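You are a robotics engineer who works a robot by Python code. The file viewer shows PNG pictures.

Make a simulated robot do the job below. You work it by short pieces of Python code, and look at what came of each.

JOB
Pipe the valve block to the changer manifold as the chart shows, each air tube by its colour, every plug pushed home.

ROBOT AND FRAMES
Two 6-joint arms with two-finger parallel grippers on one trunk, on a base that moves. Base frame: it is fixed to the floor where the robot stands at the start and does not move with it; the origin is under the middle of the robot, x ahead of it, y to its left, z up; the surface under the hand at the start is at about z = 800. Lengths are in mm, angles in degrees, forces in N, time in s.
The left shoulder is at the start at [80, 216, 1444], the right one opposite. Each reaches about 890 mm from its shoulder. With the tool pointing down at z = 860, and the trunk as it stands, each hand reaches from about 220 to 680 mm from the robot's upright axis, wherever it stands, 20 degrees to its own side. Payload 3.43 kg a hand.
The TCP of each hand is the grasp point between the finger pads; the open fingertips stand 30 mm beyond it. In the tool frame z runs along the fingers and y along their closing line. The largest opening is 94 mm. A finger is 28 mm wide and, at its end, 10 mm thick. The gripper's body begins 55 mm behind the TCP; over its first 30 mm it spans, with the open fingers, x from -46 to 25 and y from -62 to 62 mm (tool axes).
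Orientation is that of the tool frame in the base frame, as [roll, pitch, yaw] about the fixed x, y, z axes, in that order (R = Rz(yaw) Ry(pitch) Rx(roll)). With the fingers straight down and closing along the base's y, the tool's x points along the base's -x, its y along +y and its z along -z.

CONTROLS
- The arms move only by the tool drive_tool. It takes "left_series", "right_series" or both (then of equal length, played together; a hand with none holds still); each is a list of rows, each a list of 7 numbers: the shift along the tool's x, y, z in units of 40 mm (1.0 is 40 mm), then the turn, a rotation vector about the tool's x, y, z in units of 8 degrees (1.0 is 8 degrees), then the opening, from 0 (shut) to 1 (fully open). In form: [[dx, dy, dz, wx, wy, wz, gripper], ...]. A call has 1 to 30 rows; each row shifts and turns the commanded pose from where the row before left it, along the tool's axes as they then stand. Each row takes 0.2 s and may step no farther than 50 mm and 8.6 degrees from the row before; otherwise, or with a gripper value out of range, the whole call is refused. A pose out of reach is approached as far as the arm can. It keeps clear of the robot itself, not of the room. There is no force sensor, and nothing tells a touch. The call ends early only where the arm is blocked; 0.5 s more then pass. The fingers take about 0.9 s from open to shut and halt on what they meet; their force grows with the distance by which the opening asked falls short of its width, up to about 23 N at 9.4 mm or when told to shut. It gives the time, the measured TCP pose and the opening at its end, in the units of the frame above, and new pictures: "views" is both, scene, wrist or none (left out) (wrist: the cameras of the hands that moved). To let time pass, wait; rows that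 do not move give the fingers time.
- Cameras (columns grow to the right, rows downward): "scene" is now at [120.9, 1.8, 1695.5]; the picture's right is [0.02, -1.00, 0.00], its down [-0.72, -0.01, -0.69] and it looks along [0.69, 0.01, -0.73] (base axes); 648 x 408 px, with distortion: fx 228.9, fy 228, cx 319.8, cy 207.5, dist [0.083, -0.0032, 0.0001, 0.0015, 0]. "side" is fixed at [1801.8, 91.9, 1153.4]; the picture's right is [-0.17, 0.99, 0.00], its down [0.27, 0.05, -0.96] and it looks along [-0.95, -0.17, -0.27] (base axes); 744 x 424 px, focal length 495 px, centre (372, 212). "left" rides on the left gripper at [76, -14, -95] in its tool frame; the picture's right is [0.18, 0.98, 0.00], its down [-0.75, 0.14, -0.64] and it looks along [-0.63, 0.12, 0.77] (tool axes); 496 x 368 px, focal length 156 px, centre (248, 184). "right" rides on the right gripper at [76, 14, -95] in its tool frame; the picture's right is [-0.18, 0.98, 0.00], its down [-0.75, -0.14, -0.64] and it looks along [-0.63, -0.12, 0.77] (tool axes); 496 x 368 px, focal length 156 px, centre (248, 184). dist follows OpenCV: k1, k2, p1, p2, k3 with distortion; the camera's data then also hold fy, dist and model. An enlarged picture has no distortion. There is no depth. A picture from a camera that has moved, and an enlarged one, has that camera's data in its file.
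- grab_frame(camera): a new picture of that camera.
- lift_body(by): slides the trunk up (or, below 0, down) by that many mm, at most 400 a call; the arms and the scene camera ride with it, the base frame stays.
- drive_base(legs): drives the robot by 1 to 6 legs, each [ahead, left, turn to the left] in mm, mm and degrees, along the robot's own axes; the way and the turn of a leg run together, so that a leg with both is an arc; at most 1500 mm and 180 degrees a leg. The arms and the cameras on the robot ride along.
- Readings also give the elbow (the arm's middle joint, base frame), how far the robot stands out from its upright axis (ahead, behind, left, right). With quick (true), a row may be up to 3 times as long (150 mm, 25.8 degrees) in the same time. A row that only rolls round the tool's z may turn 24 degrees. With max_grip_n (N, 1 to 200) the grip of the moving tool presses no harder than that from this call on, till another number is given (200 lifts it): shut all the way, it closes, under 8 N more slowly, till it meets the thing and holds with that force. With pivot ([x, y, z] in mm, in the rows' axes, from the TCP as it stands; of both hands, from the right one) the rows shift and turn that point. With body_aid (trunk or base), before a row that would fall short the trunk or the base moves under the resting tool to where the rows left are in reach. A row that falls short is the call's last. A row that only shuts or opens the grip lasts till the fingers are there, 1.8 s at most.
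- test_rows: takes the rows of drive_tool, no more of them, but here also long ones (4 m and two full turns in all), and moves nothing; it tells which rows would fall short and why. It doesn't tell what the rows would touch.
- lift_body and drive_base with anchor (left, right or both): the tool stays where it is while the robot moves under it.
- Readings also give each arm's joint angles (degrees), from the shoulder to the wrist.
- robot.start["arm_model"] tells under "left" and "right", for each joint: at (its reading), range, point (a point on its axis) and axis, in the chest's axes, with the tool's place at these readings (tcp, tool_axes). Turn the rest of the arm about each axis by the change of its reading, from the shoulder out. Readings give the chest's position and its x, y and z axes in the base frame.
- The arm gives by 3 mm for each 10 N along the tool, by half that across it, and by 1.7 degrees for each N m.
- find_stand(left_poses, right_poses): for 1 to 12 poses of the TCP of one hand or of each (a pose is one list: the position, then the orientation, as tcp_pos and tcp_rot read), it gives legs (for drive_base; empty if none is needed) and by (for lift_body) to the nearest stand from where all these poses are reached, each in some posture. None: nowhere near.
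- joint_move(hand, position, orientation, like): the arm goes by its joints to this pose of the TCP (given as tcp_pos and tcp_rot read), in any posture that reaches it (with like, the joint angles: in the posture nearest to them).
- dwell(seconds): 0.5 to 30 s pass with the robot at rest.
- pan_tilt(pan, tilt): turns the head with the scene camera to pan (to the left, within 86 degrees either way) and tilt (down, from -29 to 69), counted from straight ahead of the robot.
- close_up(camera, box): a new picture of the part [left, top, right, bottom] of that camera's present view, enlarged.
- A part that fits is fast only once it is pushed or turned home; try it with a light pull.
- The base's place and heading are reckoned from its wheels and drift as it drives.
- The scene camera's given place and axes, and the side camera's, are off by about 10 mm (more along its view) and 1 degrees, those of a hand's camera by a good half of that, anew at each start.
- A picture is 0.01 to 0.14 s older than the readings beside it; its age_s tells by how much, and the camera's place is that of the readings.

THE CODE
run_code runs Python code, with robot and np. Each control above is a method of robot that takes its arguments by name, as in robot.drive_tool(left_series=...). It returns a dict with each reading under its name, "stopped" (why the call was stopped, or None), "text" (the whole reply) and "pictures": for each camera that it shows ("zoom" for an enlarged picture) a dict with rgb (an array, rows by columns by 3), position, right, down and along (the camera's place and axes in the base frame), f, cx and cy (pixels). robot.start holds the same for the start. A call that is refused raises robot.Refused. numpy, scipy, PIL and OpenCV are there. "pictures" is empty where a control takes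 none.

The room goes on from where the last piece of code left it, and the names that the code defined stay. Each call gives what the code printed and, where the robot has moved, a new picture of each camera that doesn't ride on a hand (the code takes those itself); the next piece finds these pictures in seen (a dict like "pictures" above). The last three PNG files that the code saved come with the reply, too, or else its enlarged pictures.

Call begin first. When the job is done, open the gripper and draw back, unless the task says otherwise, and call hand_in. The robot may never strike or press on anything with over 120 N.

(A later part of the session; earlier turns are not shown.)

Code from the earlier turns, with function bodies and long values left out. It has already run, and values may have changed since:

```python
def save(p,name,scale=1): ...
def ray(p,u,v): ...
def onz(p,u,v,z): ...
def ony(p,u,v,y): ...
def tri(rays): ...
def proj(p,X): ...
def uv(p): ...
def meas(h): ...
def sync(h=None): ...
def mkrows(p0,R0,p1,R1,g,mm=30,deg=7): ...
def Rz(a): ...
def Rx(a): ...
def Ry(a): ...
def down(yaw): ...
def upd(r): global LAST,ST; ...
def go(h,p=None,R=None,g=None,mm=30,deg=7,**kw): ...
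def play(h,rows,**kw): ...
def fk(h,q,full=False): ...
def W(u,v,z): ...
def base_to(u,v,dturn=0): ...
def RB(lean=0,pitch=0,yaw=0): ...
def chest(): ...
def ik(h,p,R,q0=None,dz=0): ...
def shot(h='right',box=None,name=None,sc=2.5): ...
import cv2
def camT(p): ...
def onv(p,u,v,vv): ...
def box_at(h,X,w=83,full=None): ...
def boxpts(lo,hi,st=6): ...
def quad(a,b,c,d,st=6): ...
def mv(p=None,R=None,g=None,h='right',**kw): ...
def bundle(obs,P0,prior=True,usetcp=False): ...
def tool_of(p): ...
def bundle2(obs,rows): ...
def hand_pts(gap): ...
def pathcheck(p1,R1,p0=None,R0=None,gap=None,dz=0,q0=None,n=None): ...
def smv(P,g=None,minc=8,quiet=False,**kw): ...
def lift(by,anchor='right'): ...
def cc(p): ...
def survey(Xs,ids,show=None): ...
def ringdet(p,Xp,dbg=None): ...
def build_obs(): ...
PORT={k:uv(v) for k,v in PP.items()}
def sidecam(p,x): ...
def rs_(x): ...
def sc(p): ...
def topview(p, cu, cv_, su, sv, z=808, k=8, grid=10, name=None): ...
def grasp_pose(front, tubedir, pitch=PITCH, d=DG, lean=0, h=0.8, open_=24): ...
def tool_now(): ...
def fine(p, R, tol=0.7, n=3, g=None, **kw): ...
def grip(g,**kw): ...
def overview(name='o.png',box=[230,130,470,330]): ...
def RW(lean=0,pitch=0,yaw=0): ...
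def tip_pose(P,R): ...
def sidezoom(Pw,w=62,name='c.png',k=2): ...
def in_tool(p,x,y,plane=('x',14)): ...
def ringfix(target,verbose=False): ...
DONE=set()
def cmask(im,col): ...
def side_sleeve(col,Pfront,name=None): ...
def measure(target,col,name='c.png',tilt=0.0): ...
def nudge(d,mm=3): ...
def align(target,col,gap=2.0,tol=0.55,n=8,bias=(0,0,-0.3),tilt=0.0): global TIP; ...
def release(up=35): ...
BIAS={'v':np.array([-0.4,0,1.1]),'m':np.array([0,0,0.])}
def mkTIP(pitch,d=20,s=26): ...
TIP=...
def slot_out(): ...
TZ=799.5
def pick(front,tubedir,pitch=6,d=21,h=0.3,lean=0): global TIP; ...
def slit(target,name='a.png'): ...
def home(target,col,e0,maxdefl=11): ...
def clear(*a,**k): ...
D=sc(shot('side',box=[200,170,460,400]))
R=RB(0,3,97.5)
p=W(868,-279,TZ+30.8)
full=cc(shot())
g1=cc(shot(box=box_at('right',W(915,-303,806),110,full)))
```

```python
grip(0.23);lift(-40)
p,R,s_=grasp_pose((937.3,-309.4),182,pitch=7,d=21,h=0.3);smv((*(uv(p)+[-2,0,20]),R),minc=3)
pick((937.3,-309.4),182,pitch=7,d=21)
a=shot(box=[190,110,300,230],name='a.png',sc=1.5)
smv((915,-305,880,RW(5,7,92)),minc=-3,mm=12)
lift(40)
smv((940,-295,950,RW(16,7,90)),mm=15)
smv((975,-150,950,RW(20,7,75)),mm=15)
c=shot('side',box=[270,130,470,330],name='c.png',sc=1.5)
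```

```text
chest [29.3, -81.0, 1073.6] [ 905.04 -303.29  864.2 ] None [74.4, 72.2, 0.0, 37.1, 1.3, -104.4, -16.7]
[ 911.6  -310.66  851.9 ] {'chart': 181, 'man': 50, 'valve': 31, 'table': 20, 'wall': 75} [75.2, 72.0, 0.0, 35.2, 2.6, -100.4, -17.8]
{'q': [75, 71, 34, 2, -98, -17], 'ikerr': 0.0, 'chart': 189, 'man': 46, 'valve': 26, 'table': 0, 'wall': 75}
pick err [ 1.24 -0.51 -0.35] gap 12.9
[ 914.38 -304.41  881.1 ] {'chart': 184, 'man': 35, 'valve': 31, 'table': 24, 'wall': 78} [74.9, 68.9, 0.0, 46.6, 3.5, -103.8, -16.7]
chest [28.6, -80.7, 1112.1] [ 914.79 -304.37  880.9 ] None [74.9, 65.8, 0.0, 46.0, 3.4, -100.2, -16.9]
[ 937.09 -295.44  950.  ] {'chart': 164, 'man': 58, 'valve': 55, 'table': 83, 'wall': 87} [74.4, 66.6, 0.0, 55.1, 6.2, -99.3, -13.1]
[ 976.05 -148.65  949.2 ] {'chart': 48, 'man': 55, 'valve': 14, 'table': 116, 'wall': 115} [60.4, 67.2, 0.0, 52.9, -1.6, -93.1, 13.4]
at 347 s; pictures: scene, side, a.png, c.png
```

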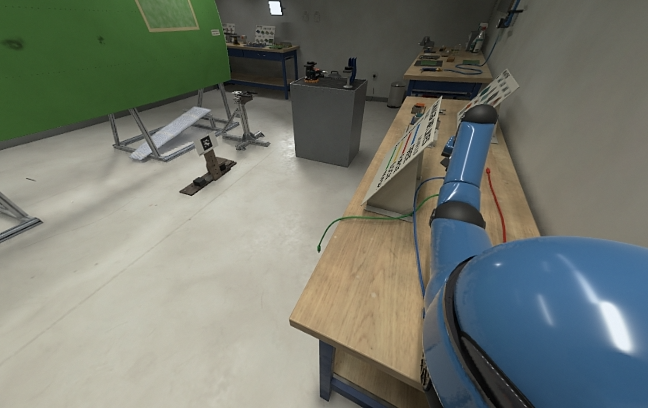

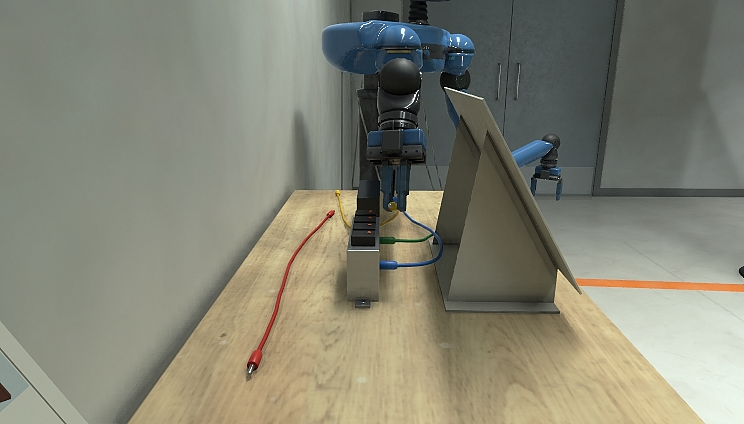

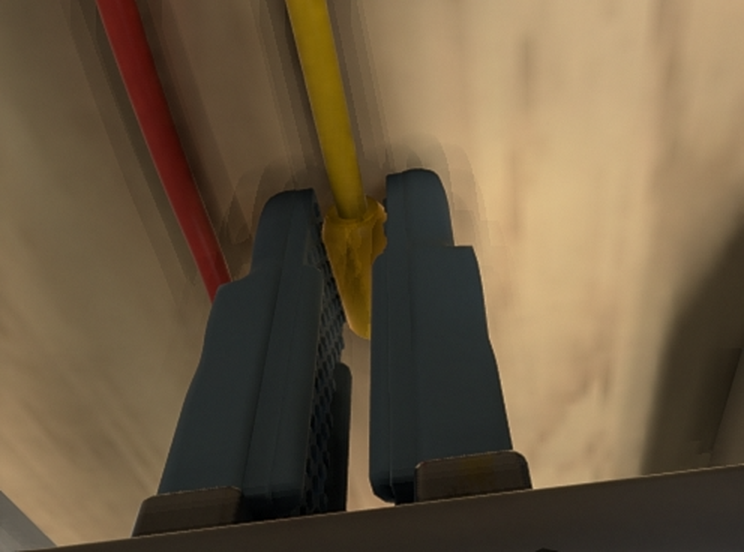

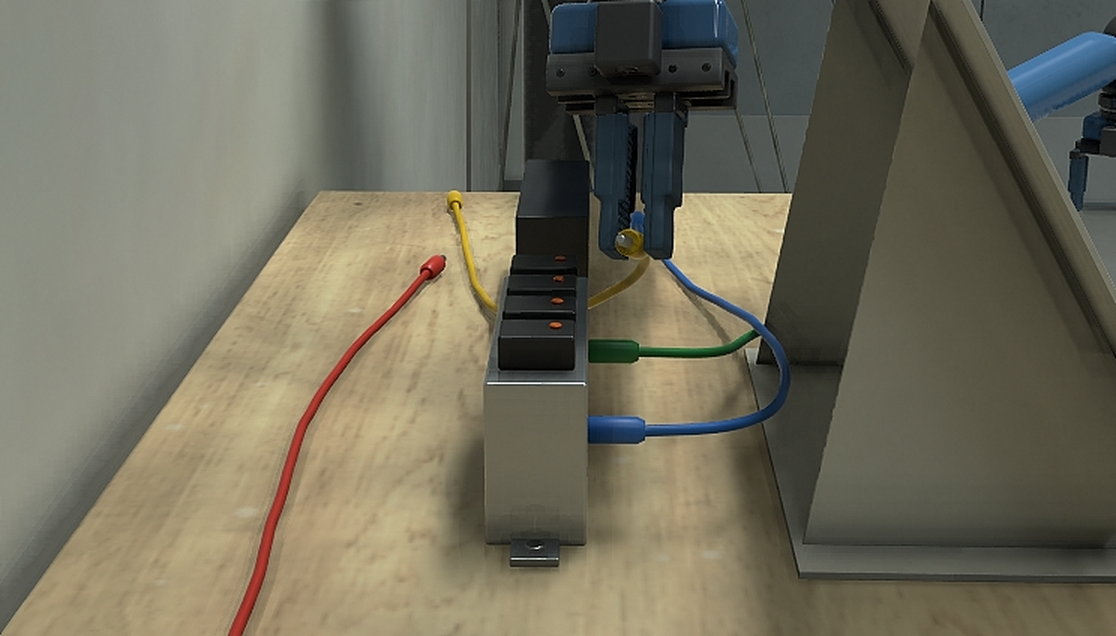

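```python
print(TIP)
R=RW(18,7,0);p=tip_pose(PORT['v1']+[0,9,1],R)
smv((978,-135,925,RW(19,7,35)),mm=12)
smv((970,-130,895,RW(18,7,5)),mm=10)
smv((*uv(p),R),mm=8)
e,t=measure('v1','yellow');a=shot(name='a.png',sc=2)
```

```text
[-35.52   0.    29.18]
[ 979.21 -135.88  926.1 ] {'chart': 22, 'man': 73, 'valve': 19, 'table': 89, 'wall': 240} [58.3, 68.8, 0.0, 45.6, -5.6, -91.1, 55.6]
[ 967.83 -129.59  895.7 ] {'chart': 18, 'man': 86, 'valve': 21, 'table': 60, 'wall': 260} [57.2, 68.8, 0.0, 40.9, -7.8, -91.5, 86.3]
[ 968.09 -129.22  872.  ] {'chart': 23, 'man': 82, 'valve': 29, 'table': 38, 'wall': 260} [57.1, 67.7, 0.0, 39.0, -7.6, -88.9, 91.9]
tip-port [ 1.93 10.02  0.08] rings ['v2'] ey 0.16 dia 11.5 tip in tool [-34.97   0.93  29.33] tool [ 968.79 -128.27  872.01]
at 354 s; pictures: scene, side, c.png, a.png
```

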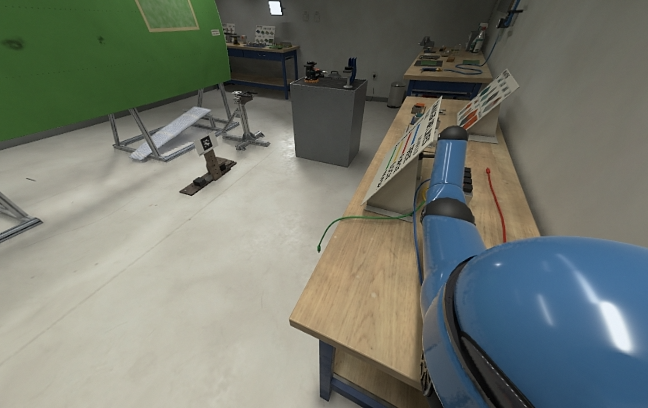

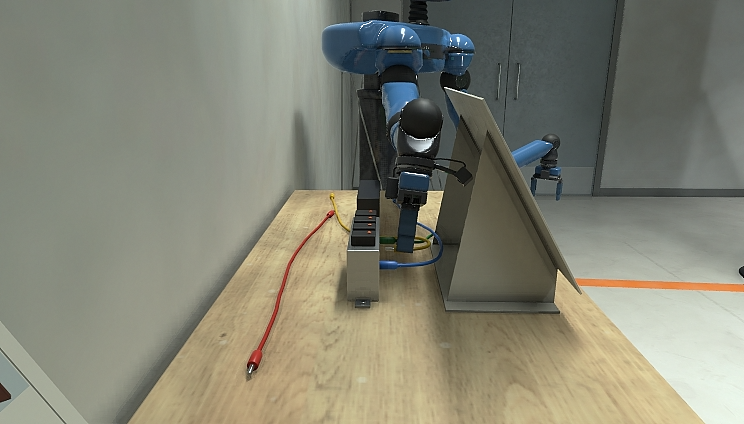

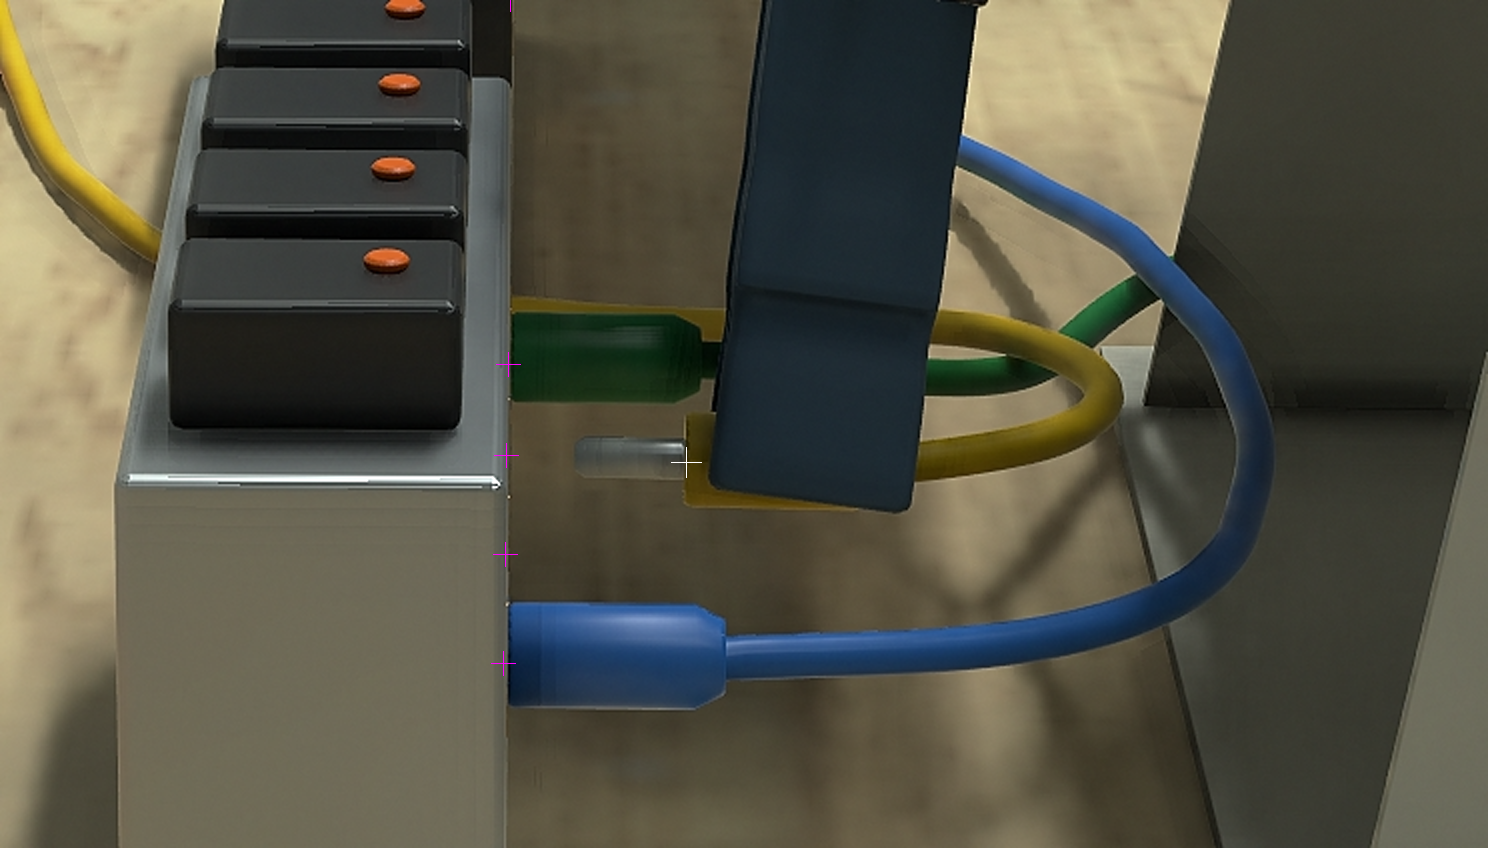

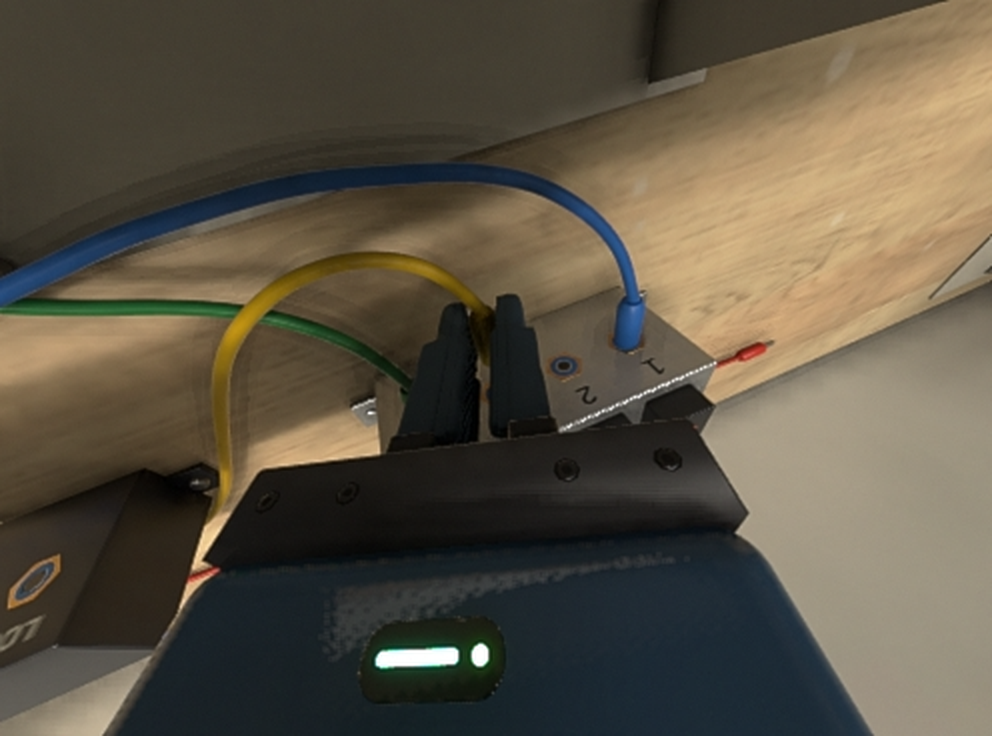

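```python
def side_sleeve(col,Pfront,name=None):
    z=sidezoom(Pfront+W(0,10,5),124,None);q=proj(z,Pfront);k=z['f']/((Pfront-z['position'])@z['along'])
    m=cmask(z['rgb'],col).astype(np.uint8)
    x0,x1,y0,y1=[int(t) for t in(q[0]-6*k,q[0]+9*k,q[1]-11*k,q[1]+11*k)];y0=max(y0,0)
    sub=m[y0:y1,x0:x1];n,lab,st,_=cv2.connectedComponentsWithStats(sub)
    sub=lab==1+np.argmax(st[1:,4]);colsum=sub.sum(0);xf=np.argmax(colsum>9.5*k)
    sel=slice(xf+2,xf+max(5,int(2.3*k)));rows=sub[:,sel].mean(1);yy=np.arange(len(rows))+.5
    yc=(rows*yy).sum()/rows.sum();hgt=rows.sum()/k
    band=sub[int(yc-5.5*k):int(yc+5.5*k),max(xf-4,0):xf+4];xe=xf+4-band.mean(0).sum()
    pix=np.array([x0+xe,y0+yc])
    if name:
        im=cv2.resize(z['rgb'],None,fx=2,fy=2,interpolation=cv2.INTER_CUBIC);cv2.drawMarker(im,tuple(int(t*2) for t in pix),(255,255,255),cv2.MARKER_CROSS,30,1)
        for key,P in PORT.items(): cv2.drawMarker(im,tuple(int(t*2) for t in proj(z,W(*P))),(255,0,255),cv2.MARKER_CROSS,24,1)
        save(im,name)
    return z,pix,hgt
if align('v1','yellow',gap=2.3,bias=BIAS['v']-[0,0,0.2]):
    nudge([0,-7,0],mm=1.5);e,t=measure('v1','yellow')
```

```text
tip-port [ 1.91 10.    0.27] rings ['v2'] ey 0.18 dia 12.5 tip in tool [-34.99   0.95  29.19] tool [ 968.8  -128.28  872.06]
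tip-port [-0.5   4.93  0.17] rings ['v2'] ey -0.2 dia 12.6 tip in tool [-34.21   0.56  29.23] tool [ 966.66 -134.15  872.23]
tip-port [-0.28  2.59  1.43] rings ['v2'] ey 0.37 dia 12.4 tip in tool [-34.6    1.13  28.97] tool [ 966.48 -136.1   872.98]
tip-port [-0.22 -3.36  0.87] rings ['v2'] ey -1.24 dia 12.6 tip in tool [-34.73  -0.38  29.33] tool [ 968.12 -141.9   873.34]
at 365 s; pictures: scene, side, c.png
```

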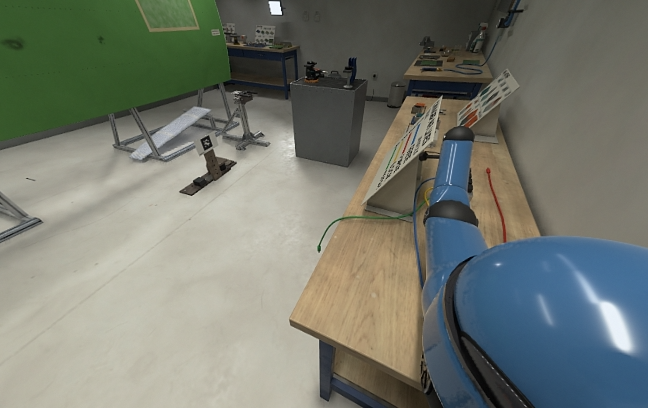

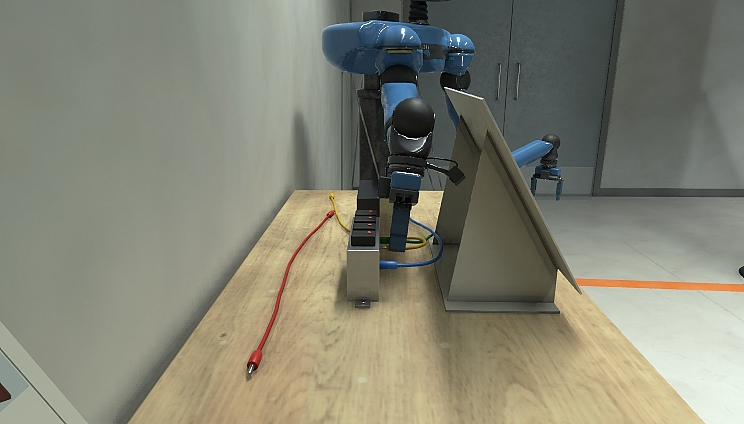

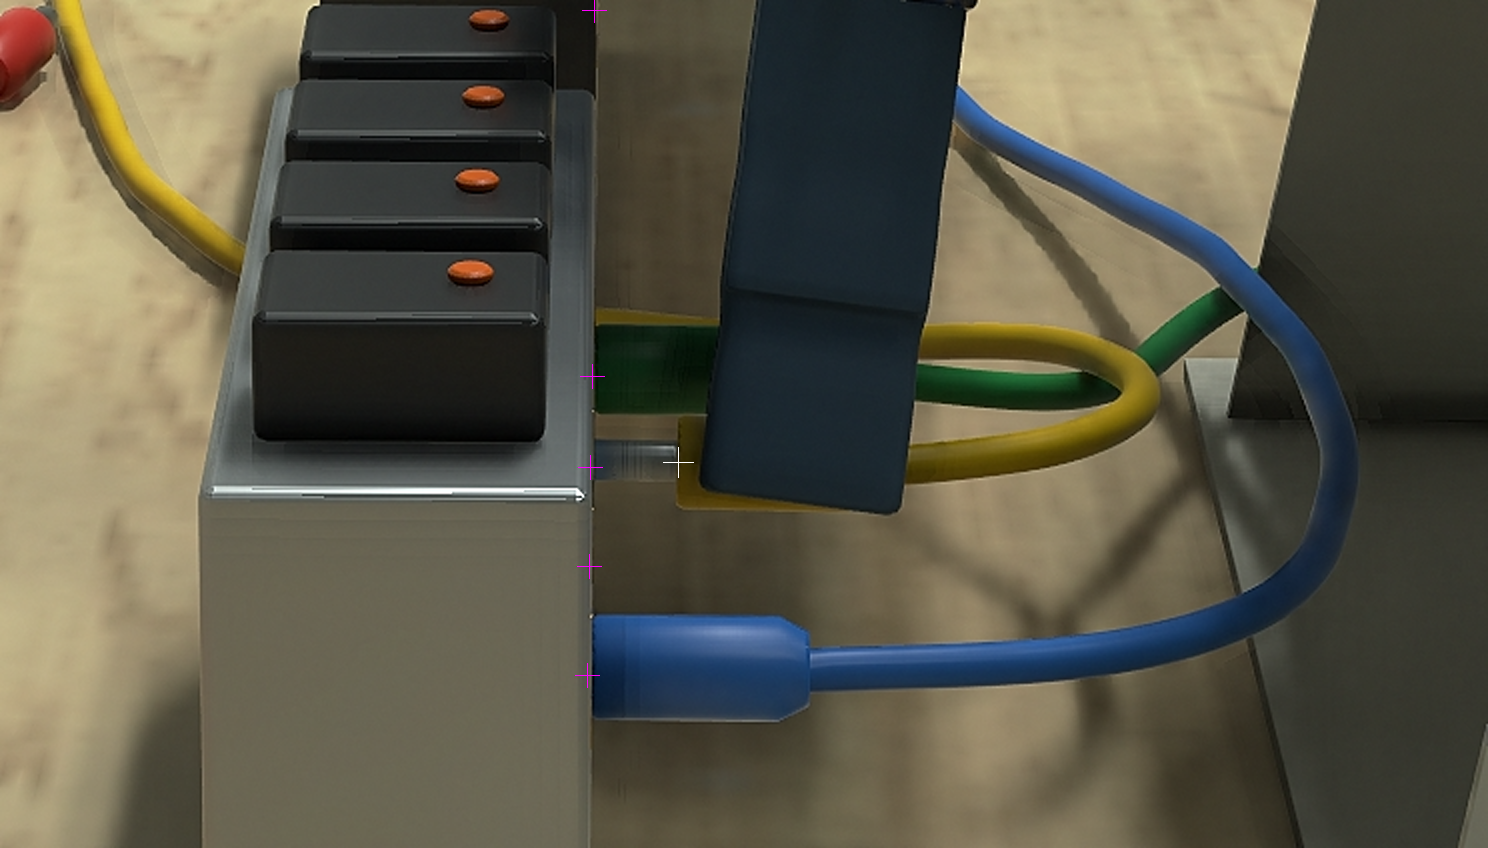

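```python
def home(target,col,e0,maxdefl=11,thr=-14.7):
    cmd=e0;e=[0,e0,0];x0=TIP[0]
    while e[1]>thr:
        if e[1]-(cmd-3)>maxdefl: print('too much resistance');return None
        nudge([0,-3,0],mm=1.0);cmd-=3;e,t=measure(target,col)
        if t[0]-x0>2.5: print('slipping');return None
    nudge([0,-1.5,0],mm=1.0);cmd-=1.5;e,t=measure(target,col);d0=e[1]
    back=(d0-cmd)+2.8
    nudge([0,back,0],mm=1.0);e,t=measure(target,col)
    print('depth pushed',d0,'after pull',e[1])
    nudge([0,-2.6,0],mm=1.0)
    return e[1]<thr
ok=home('v1','yellow',e[1]);print(ok)
if ok:
    release();DONE.add('v1')
    c=sidezoom(W(1000,-150,850),124,'b.png',2)
```

```text
tip-port [-0.21 -4.52  0.94] rings ['v2'] ey 0.39 dia 12.8 tip in tool [-34.62   1.27  29.19] tool [ 966.62 -143.2   872.83]
tip-port [-0.23 -8.53  0.99] rings ['v2'] ey -0.39 dia 12.6 tip in tool [-34.39   0.49  29.21] tool [ 967.31 -147.45  873.16]
tip-port [-0.3  -9.69  1.04] rings ['v2'] ey 0.02 dia 12.8 tip in tool [-34.86   0.87  29.38] tool [ 966.77 -148.22  873.34]
tip-port [ -0.14 -10.52   1.03] rings ['v2'] ey -1.49 dia 12.6 tip in tool [-35.27  -0.63  27.78] tool [ 968.82 -148.96  872.42]
tip-port [ -0.32 -11.4    1.11] rings ['v2'] ey -0.46 dia 12.8 tip in tool [-34.53   0.35  28.84] tool [ 967.17 -150.5   873.31]
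tip-port [ -0.23 -15.41   1.04] rings ['v2'] ey -0.42 dia 12.9 tip in tool [-34.09   0.43  29.11] tool [ 967.24 -154.88  873.51]
tip-port [ -0.26 -15.41   1.03] rings ['v2'] ey -0.55 dia 12.9 tip in tool [-34.05   0.26  29.17] tool [ 967.23 -154.88  873.52]
tip-port [ -0.2  -15.38   0.83] rings ['v2'] ey -0.57 dia 12.7 tip in tool [-34.37   0.29  29.24] tool [ 967.46 -154.23  872.94]
depth pushed -15.409824546360682 after pull -15.382650593890276
True
gap 23.8
at 377 s; pictures: scene, side, c.png, b.png
```

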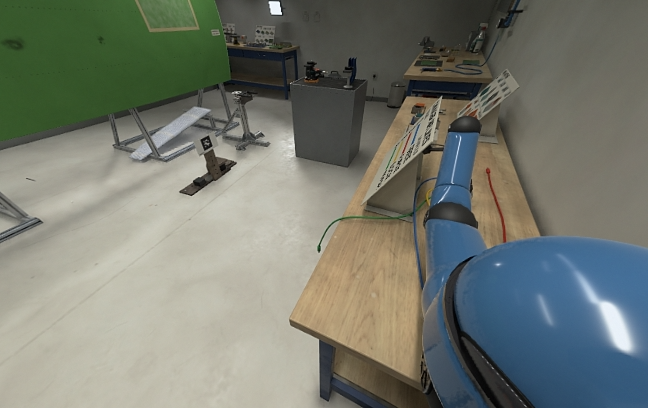

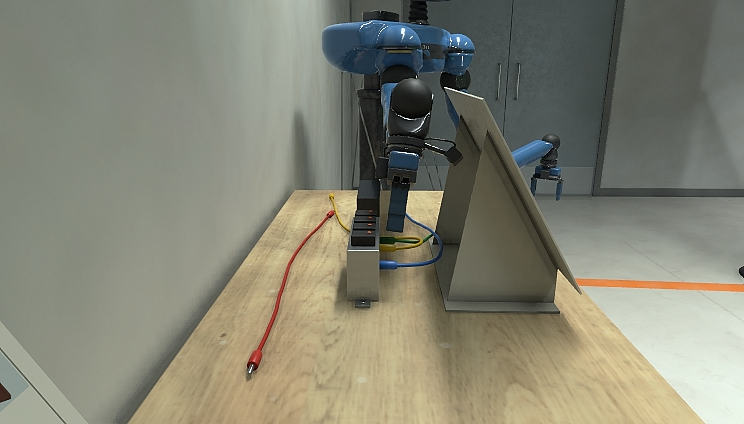

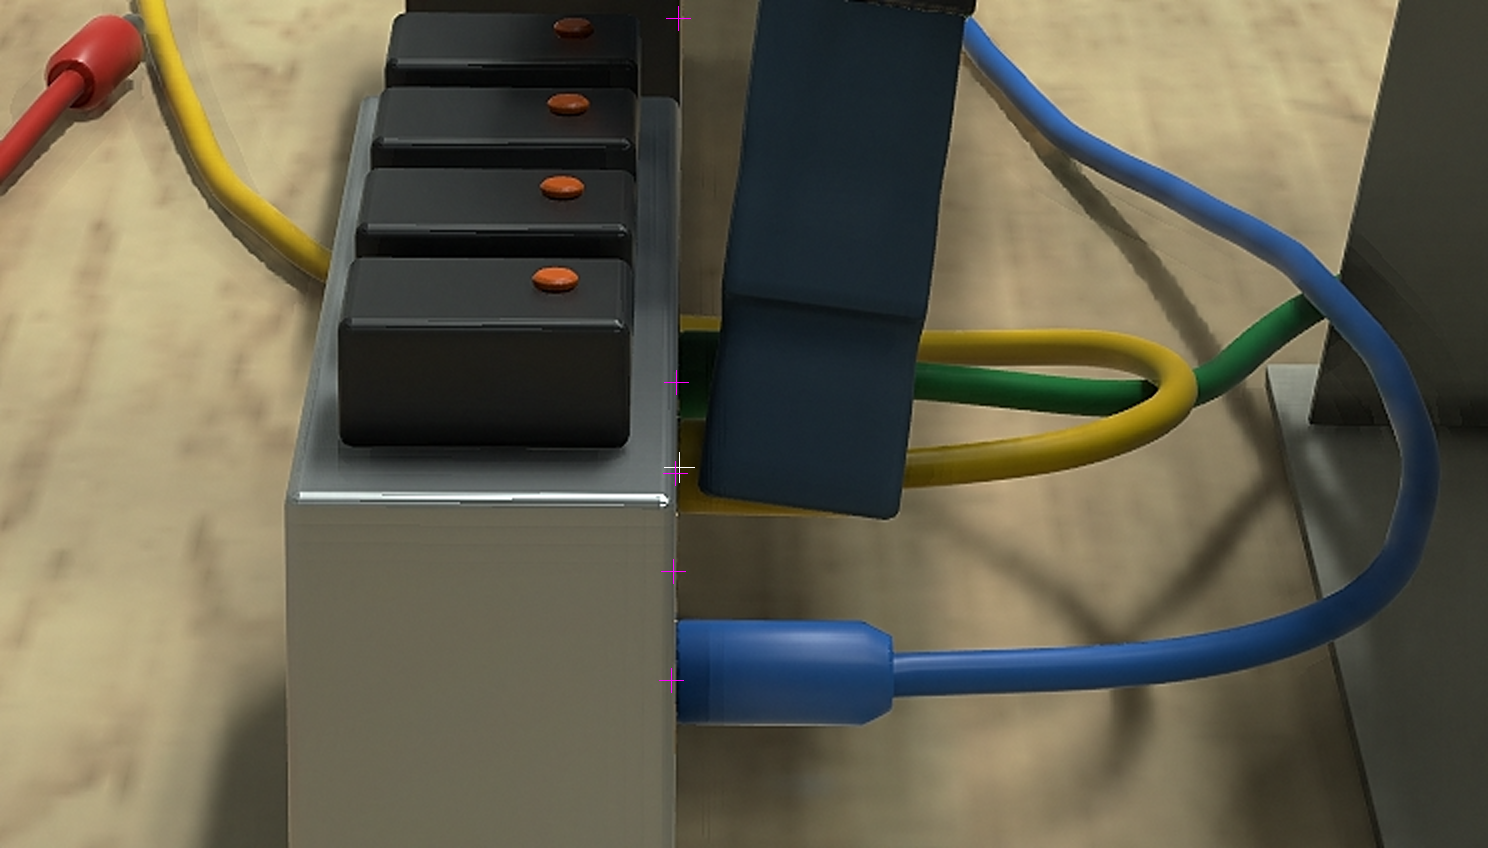

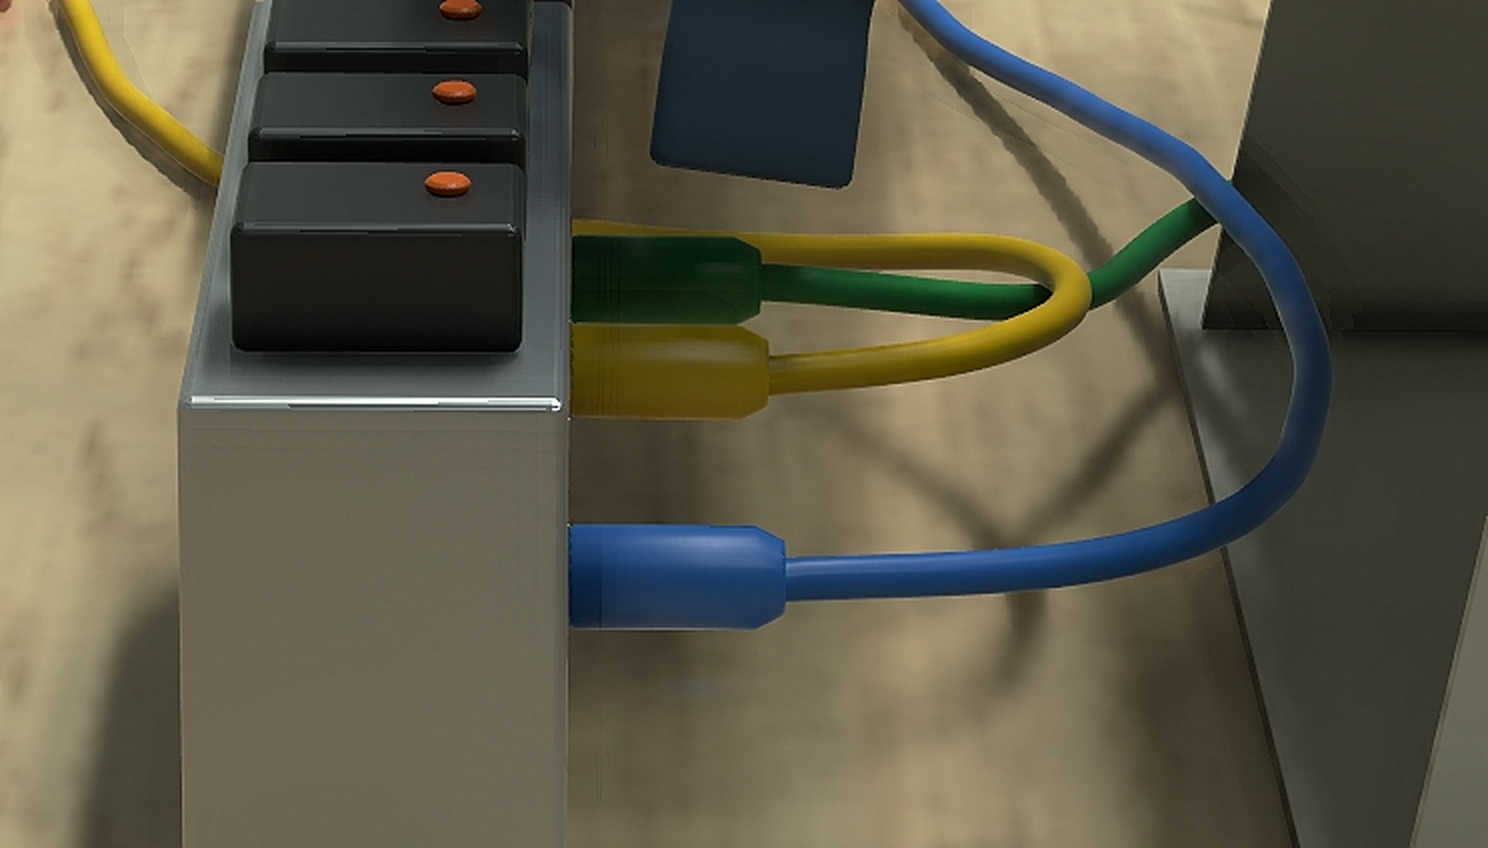

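```python
slot_out()
smv((700,-290,960,0,0,60),quiet=True,g=0.27)
smv((765,-325,875,0,0,82))
g1=cc(shot(box=[150,60,340,200]));topview(g1,750,-320,140,90,z=802.5,k=8,name='a.png')
```

```text
chest [27.4, -81.4, 1292.9] [ 930.43 -151.89  928.1 ] None [61.6, 48.2, 0.0, 55.3, 1.0, -81.5, 87.1]
chest [27.3, -80.9, 1444.3] [ 848.   -154.45  934.8 ] None [62.2, 31.0, 0.0, 61.2, 1.4, -72.2, 86.7]
[ 763.91 -324.48  876.3 ] {'chart': 199, 'man': 50, 'valve': 126, 'table': 46, 'wall': 59} [79.8, 38.8, 0.0, 38.9, -0.1, -77.4, -12.5]
at 390 s; pictures: scene, side, a.png
```

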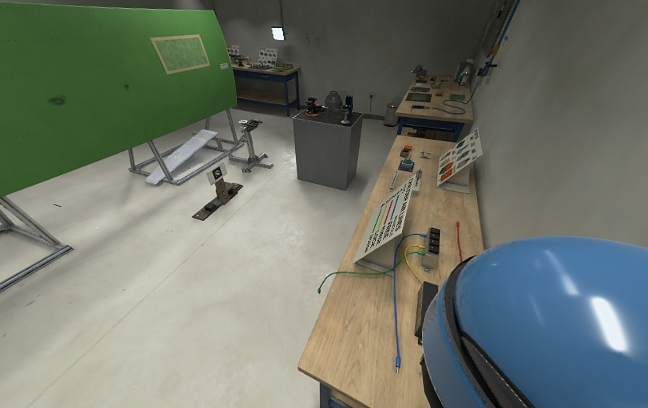

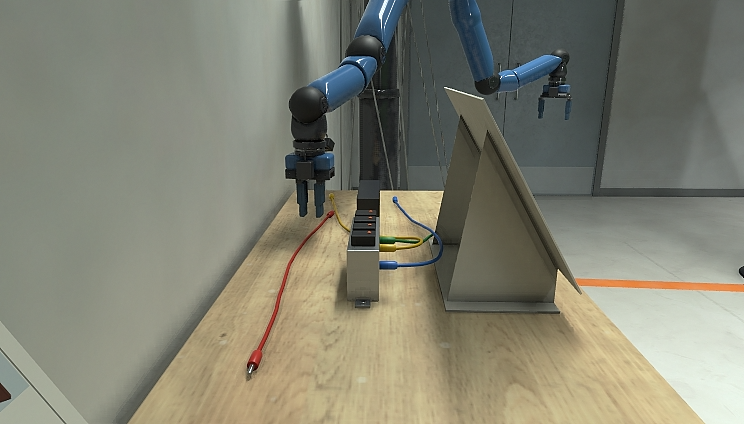

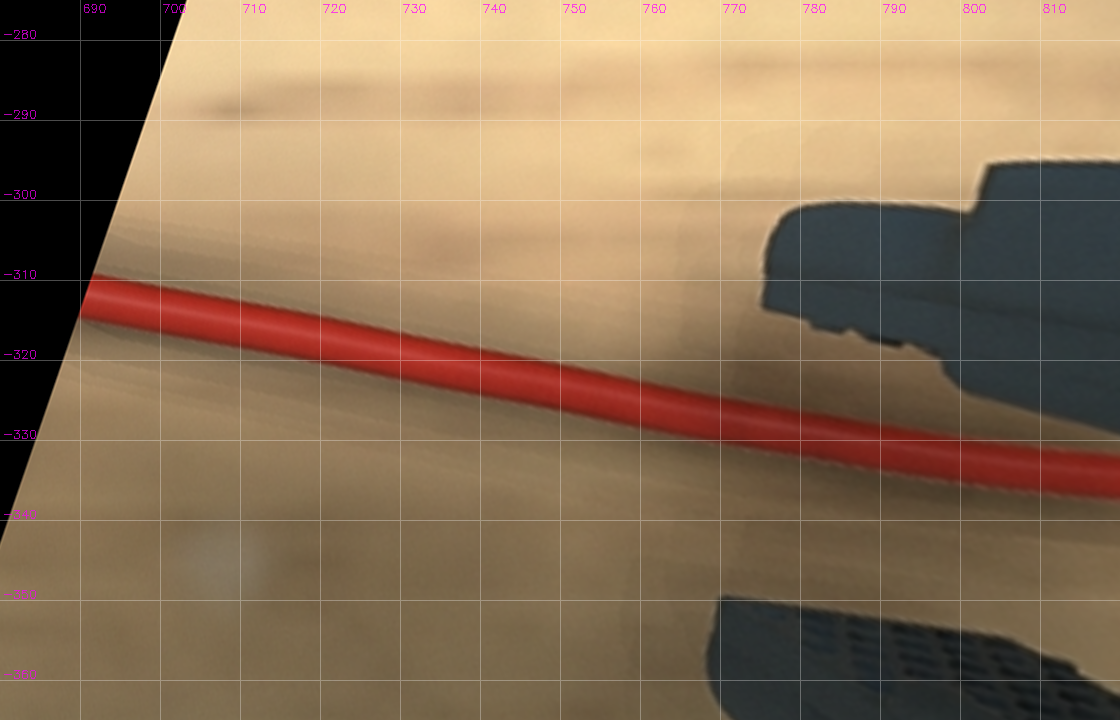

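```python
lift(-45)
R=RB(0,0,79);p=W(755,-324.3,TZ+30.2);print(clear(p,R,28))
print(fine(p+[0,0,8],R,n=2,mm=12),fine(p,R,n=1));print(grip(0.0,max_grip_n=10))
smv((750,-335,880,0,0,86),minc=-2,mm=12)
smv((600,-340,880,0,0,91),mm=15,quiet=True)
lift(45)
smv((480,-335,870,0,-3,91),mm=15,quiet=True)
smv((422,-326,850,0,-7,90),mm=10)
D=sc(shot('side',box=[200,170,460,400]));topview(D,750,-270,1000,400,z=805,k=1.45,grid=50,name='a.png')
a=shot(name='b.png',sc=2)
```

```text
chest [28.4, -80.5, 1401.0] [ 764.43 -324.36  876.1 ] None [79.8, 35.8, 0.0, 52.3, -0.1, -87.8, -12.4]
{'q': [80, 37, 42, 0, -79, -10], 'ikerr': 0.0, 'chart': 208, 'man': 37, 'valve': 125, 'table': 0, 'wall': 59}
[ 1.52  0.7  -0.09] [-1.65  0.56  0.43]
5.7
[ 751.09 -337.49  880.7 ] {'chart': 212, 'man': 49, 'valve': 136, 'table': 25, 'wall': 50} [81.8, 33.9, 0.0, 56.3, 0.4, -90.2, -18.6]
chest [27.3, -80.0, 1442.4] [ 602.29 -338.09  879.1 ] None [89.4, 9.7, 0.0, 85.7, -0.5, -95.3, -31.5]
[ 420.97 -326.43  848.2 ] {'chart': 351, 'man': 119, 'valve': 414, 'table': 19, 'wall': 56} [103.3, -11.0, 0.0, 102.9, -4.8, -96.8, -44.7]
at 406 s; pictures: scene, side, a.png, b.png
```

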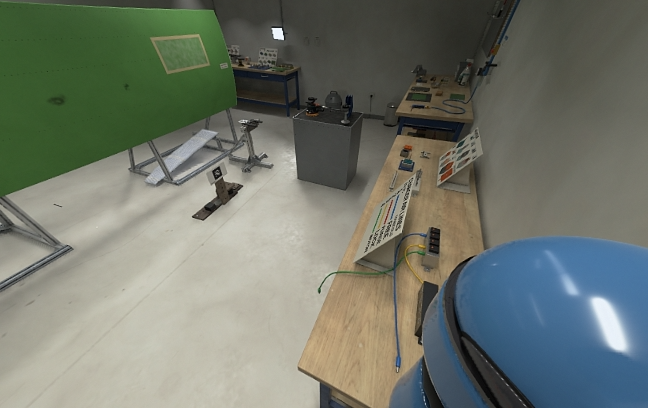

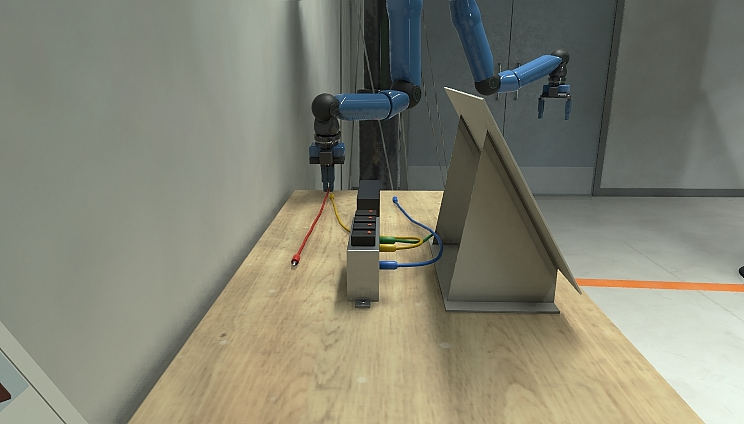

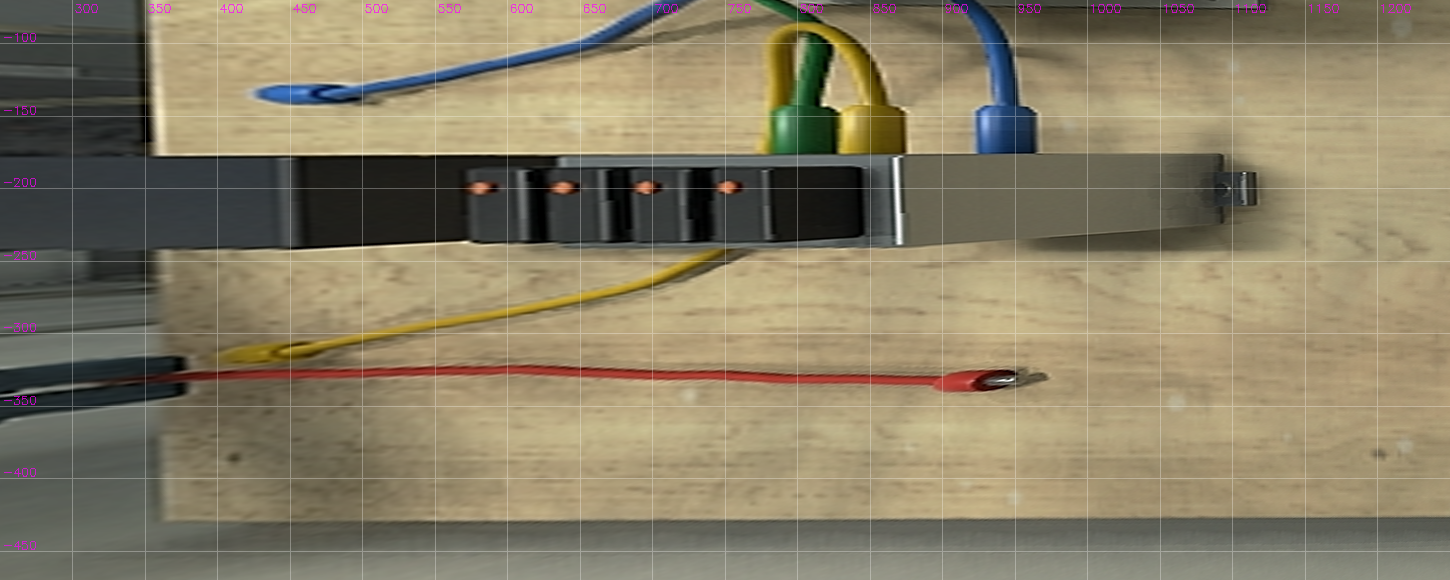

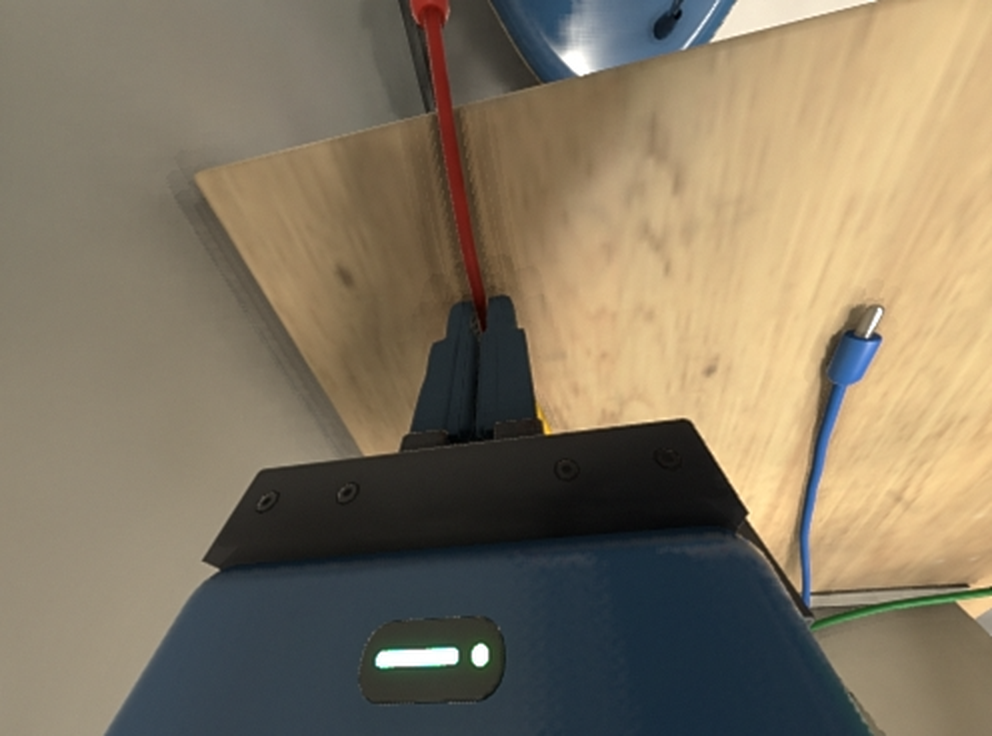

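```python
print(grip(0.2,max_grip_n=200))
smv((445,-326,895,0,-4,90),minc=-2,mm=12,quiet=True)
b=shot(name='b.png',sc=2)
smv((620,-315,940,0,0,91),quiet=True,g=0.25)
smv((820,-320,940,RW(15,0,91)),quiet=True);lift(-150)
smv((885,-325,910,RW(15,0,91)),quiet=True);lift(-180)
smv((895,-328,865,0,8,91));lift(-50)
full=cc(shot());g1=cc(shot(box=box_at('right',W(915,-328,806),120,full)))
topview(g1,915,-328,100,70,z=806.3,k=10,name='a.png')
```

```text
18.5
chest [29.1, -80.5, 1295.6] [ 821.45 -320.64  941.9 ] None [79.3, 39.0, 0.0, 76.0, 5.1, -100.8, -19.3]
chest [28.9, -81.7, 1115.6] [ 883.38 -326.48  909.  ] None [77.9, 60.3, 0.0, 62.0, 5.1, -108.1, -17.8]
[ 895.13 -326.35  864.7 ] {'chart': 197, 'man': 38, 'valve': 55, 'table': 34, 'wall': 58} [77.0, 64.8, 0.0, 44.9, 2.8, -102.0, -18.4]
chest [27.7, -81.2, 1066.0] [ 894.3  -327.84  865.7 ] None [77.0, 68.7, 0.0, 46.2, 2.9, -107.1, -18.2]
at 423 s; pictures: scene, side, b.png, a.png
```

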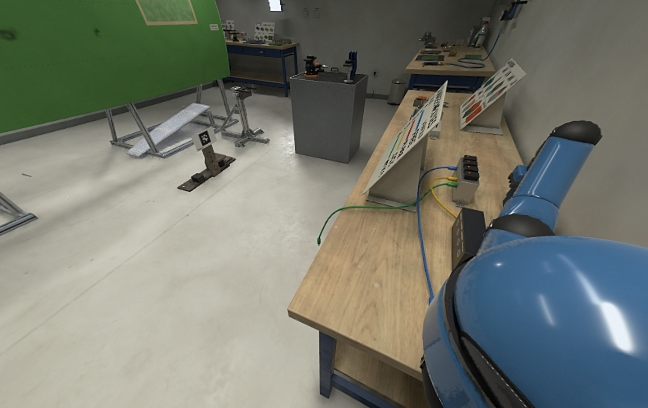

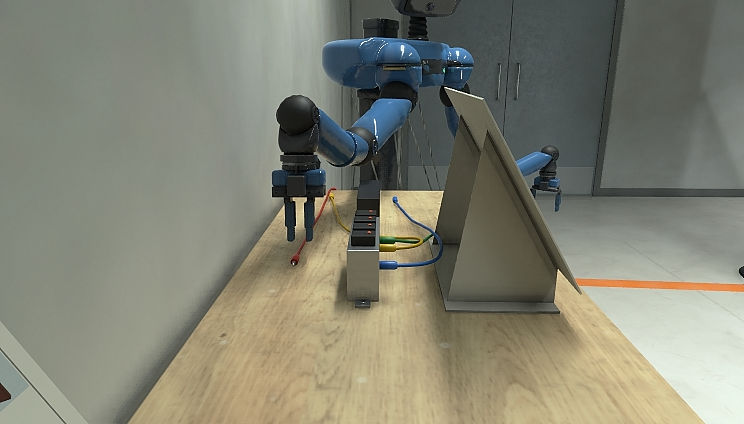

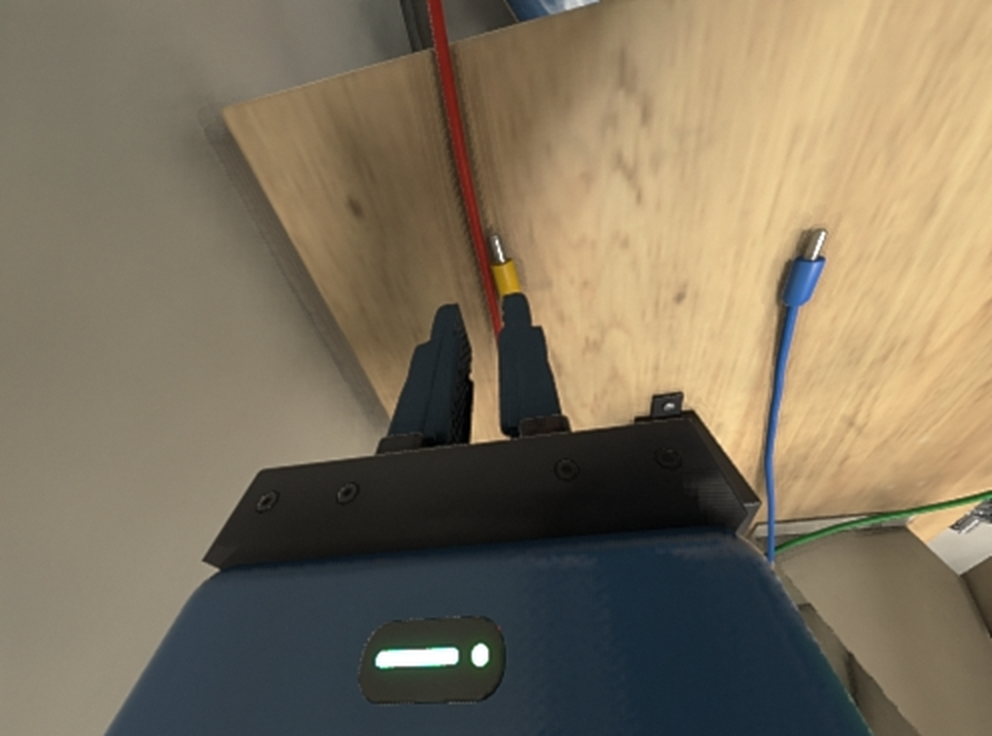

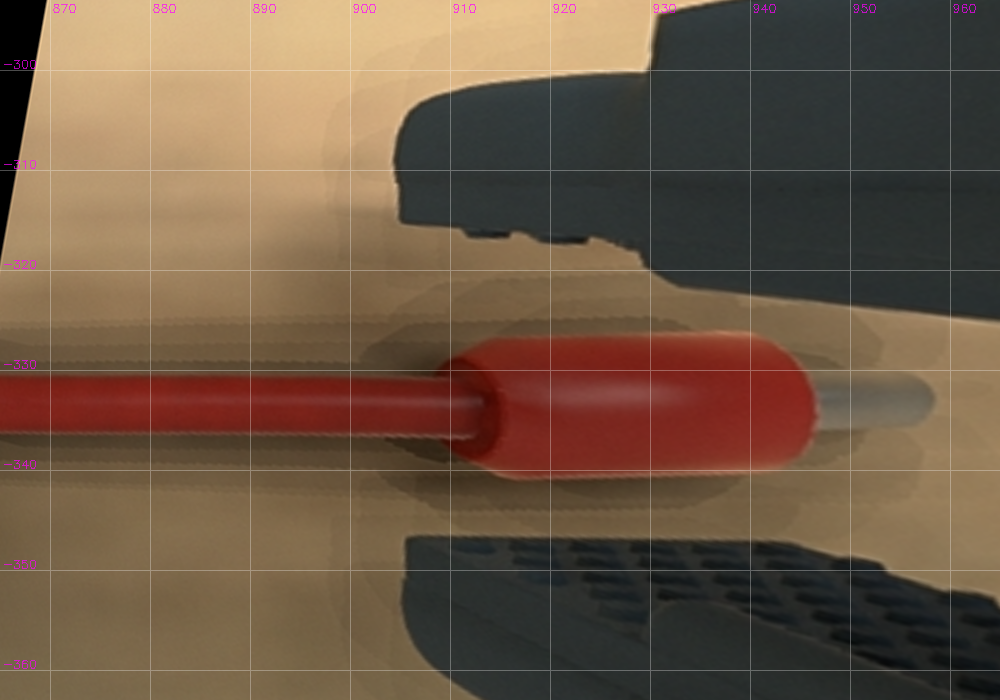

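```python
p,R,s_=grasp_pose((940.5,-333.2),181.3,pitch=8,d=22,h=0.1);smv((*(uv(p)+[-3,0,20]),R),minc=3)
pick((940.5,-333.2),181.3,pitch=8,d=22,h=0.1)
a=shot(box=[190,110,300,230],name='a.png',sc=1.5)
smv((915,-325,880,RW(5,8,92)),minc=-3,mm=12)
lift(48)
smv((945,-300,955,RW(17,8,90)),mm=15)
smv((1010,-150,955,RW(28,8,75)),mm=15)
c=shot('side',box=[270,130,470,330],name='c.png',sc=1.5)
```

```text
[ 911.06 -334.66  850.4 ] {'chart': 198, 'man': 41, 'valve': 54, 'table': 20, 'wall': 52} [77.1, 74.2, 0.0, 31.7, 2.8, -98.5, -18.7]
{'q': [77, 75, 27, 3, -94, -19], 'ikerr': 0.0, 'chart': 199, 'man': 63, 'valve': 50, 'table': 0, 'wall': 52}
pick err [-0.01 -0.25  0.04] gap 12.7
[ 915.43 -326.63  880.2 ] {'chart': 197, 'man': 38, 'valve': 52, 'table': 24, 'wall': 56} [76.9, 71.3, 0.0, 42.8, 4.5, -102.1, -18.6]
chest [27.5, -80.6, 1111.9] [ 915.98 -324.99  878.7 ] None [76.8, 67.3, 0.0, 42.6, 4.4, -97.8, -18.9]
[ 946.23 -297.86  954.7 ] {'chart': 168, 'man': 63, 'valve': 65, 'table': 72, 'wall': 69} [74.7, 67.7, 0.0, 53.2, 6.4, -96.6, -13.2]
[1007.59 -152.06  955.1 ] {'chart': 48, 'man': 59, 'valve': 19, 'table': 121, 'wall': 113} [60.7, 67.2, 0.0, 50.8, -0.9, -82.2, 13.5]
at 435 s; pictures: scene, side, a.png, c.png
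```

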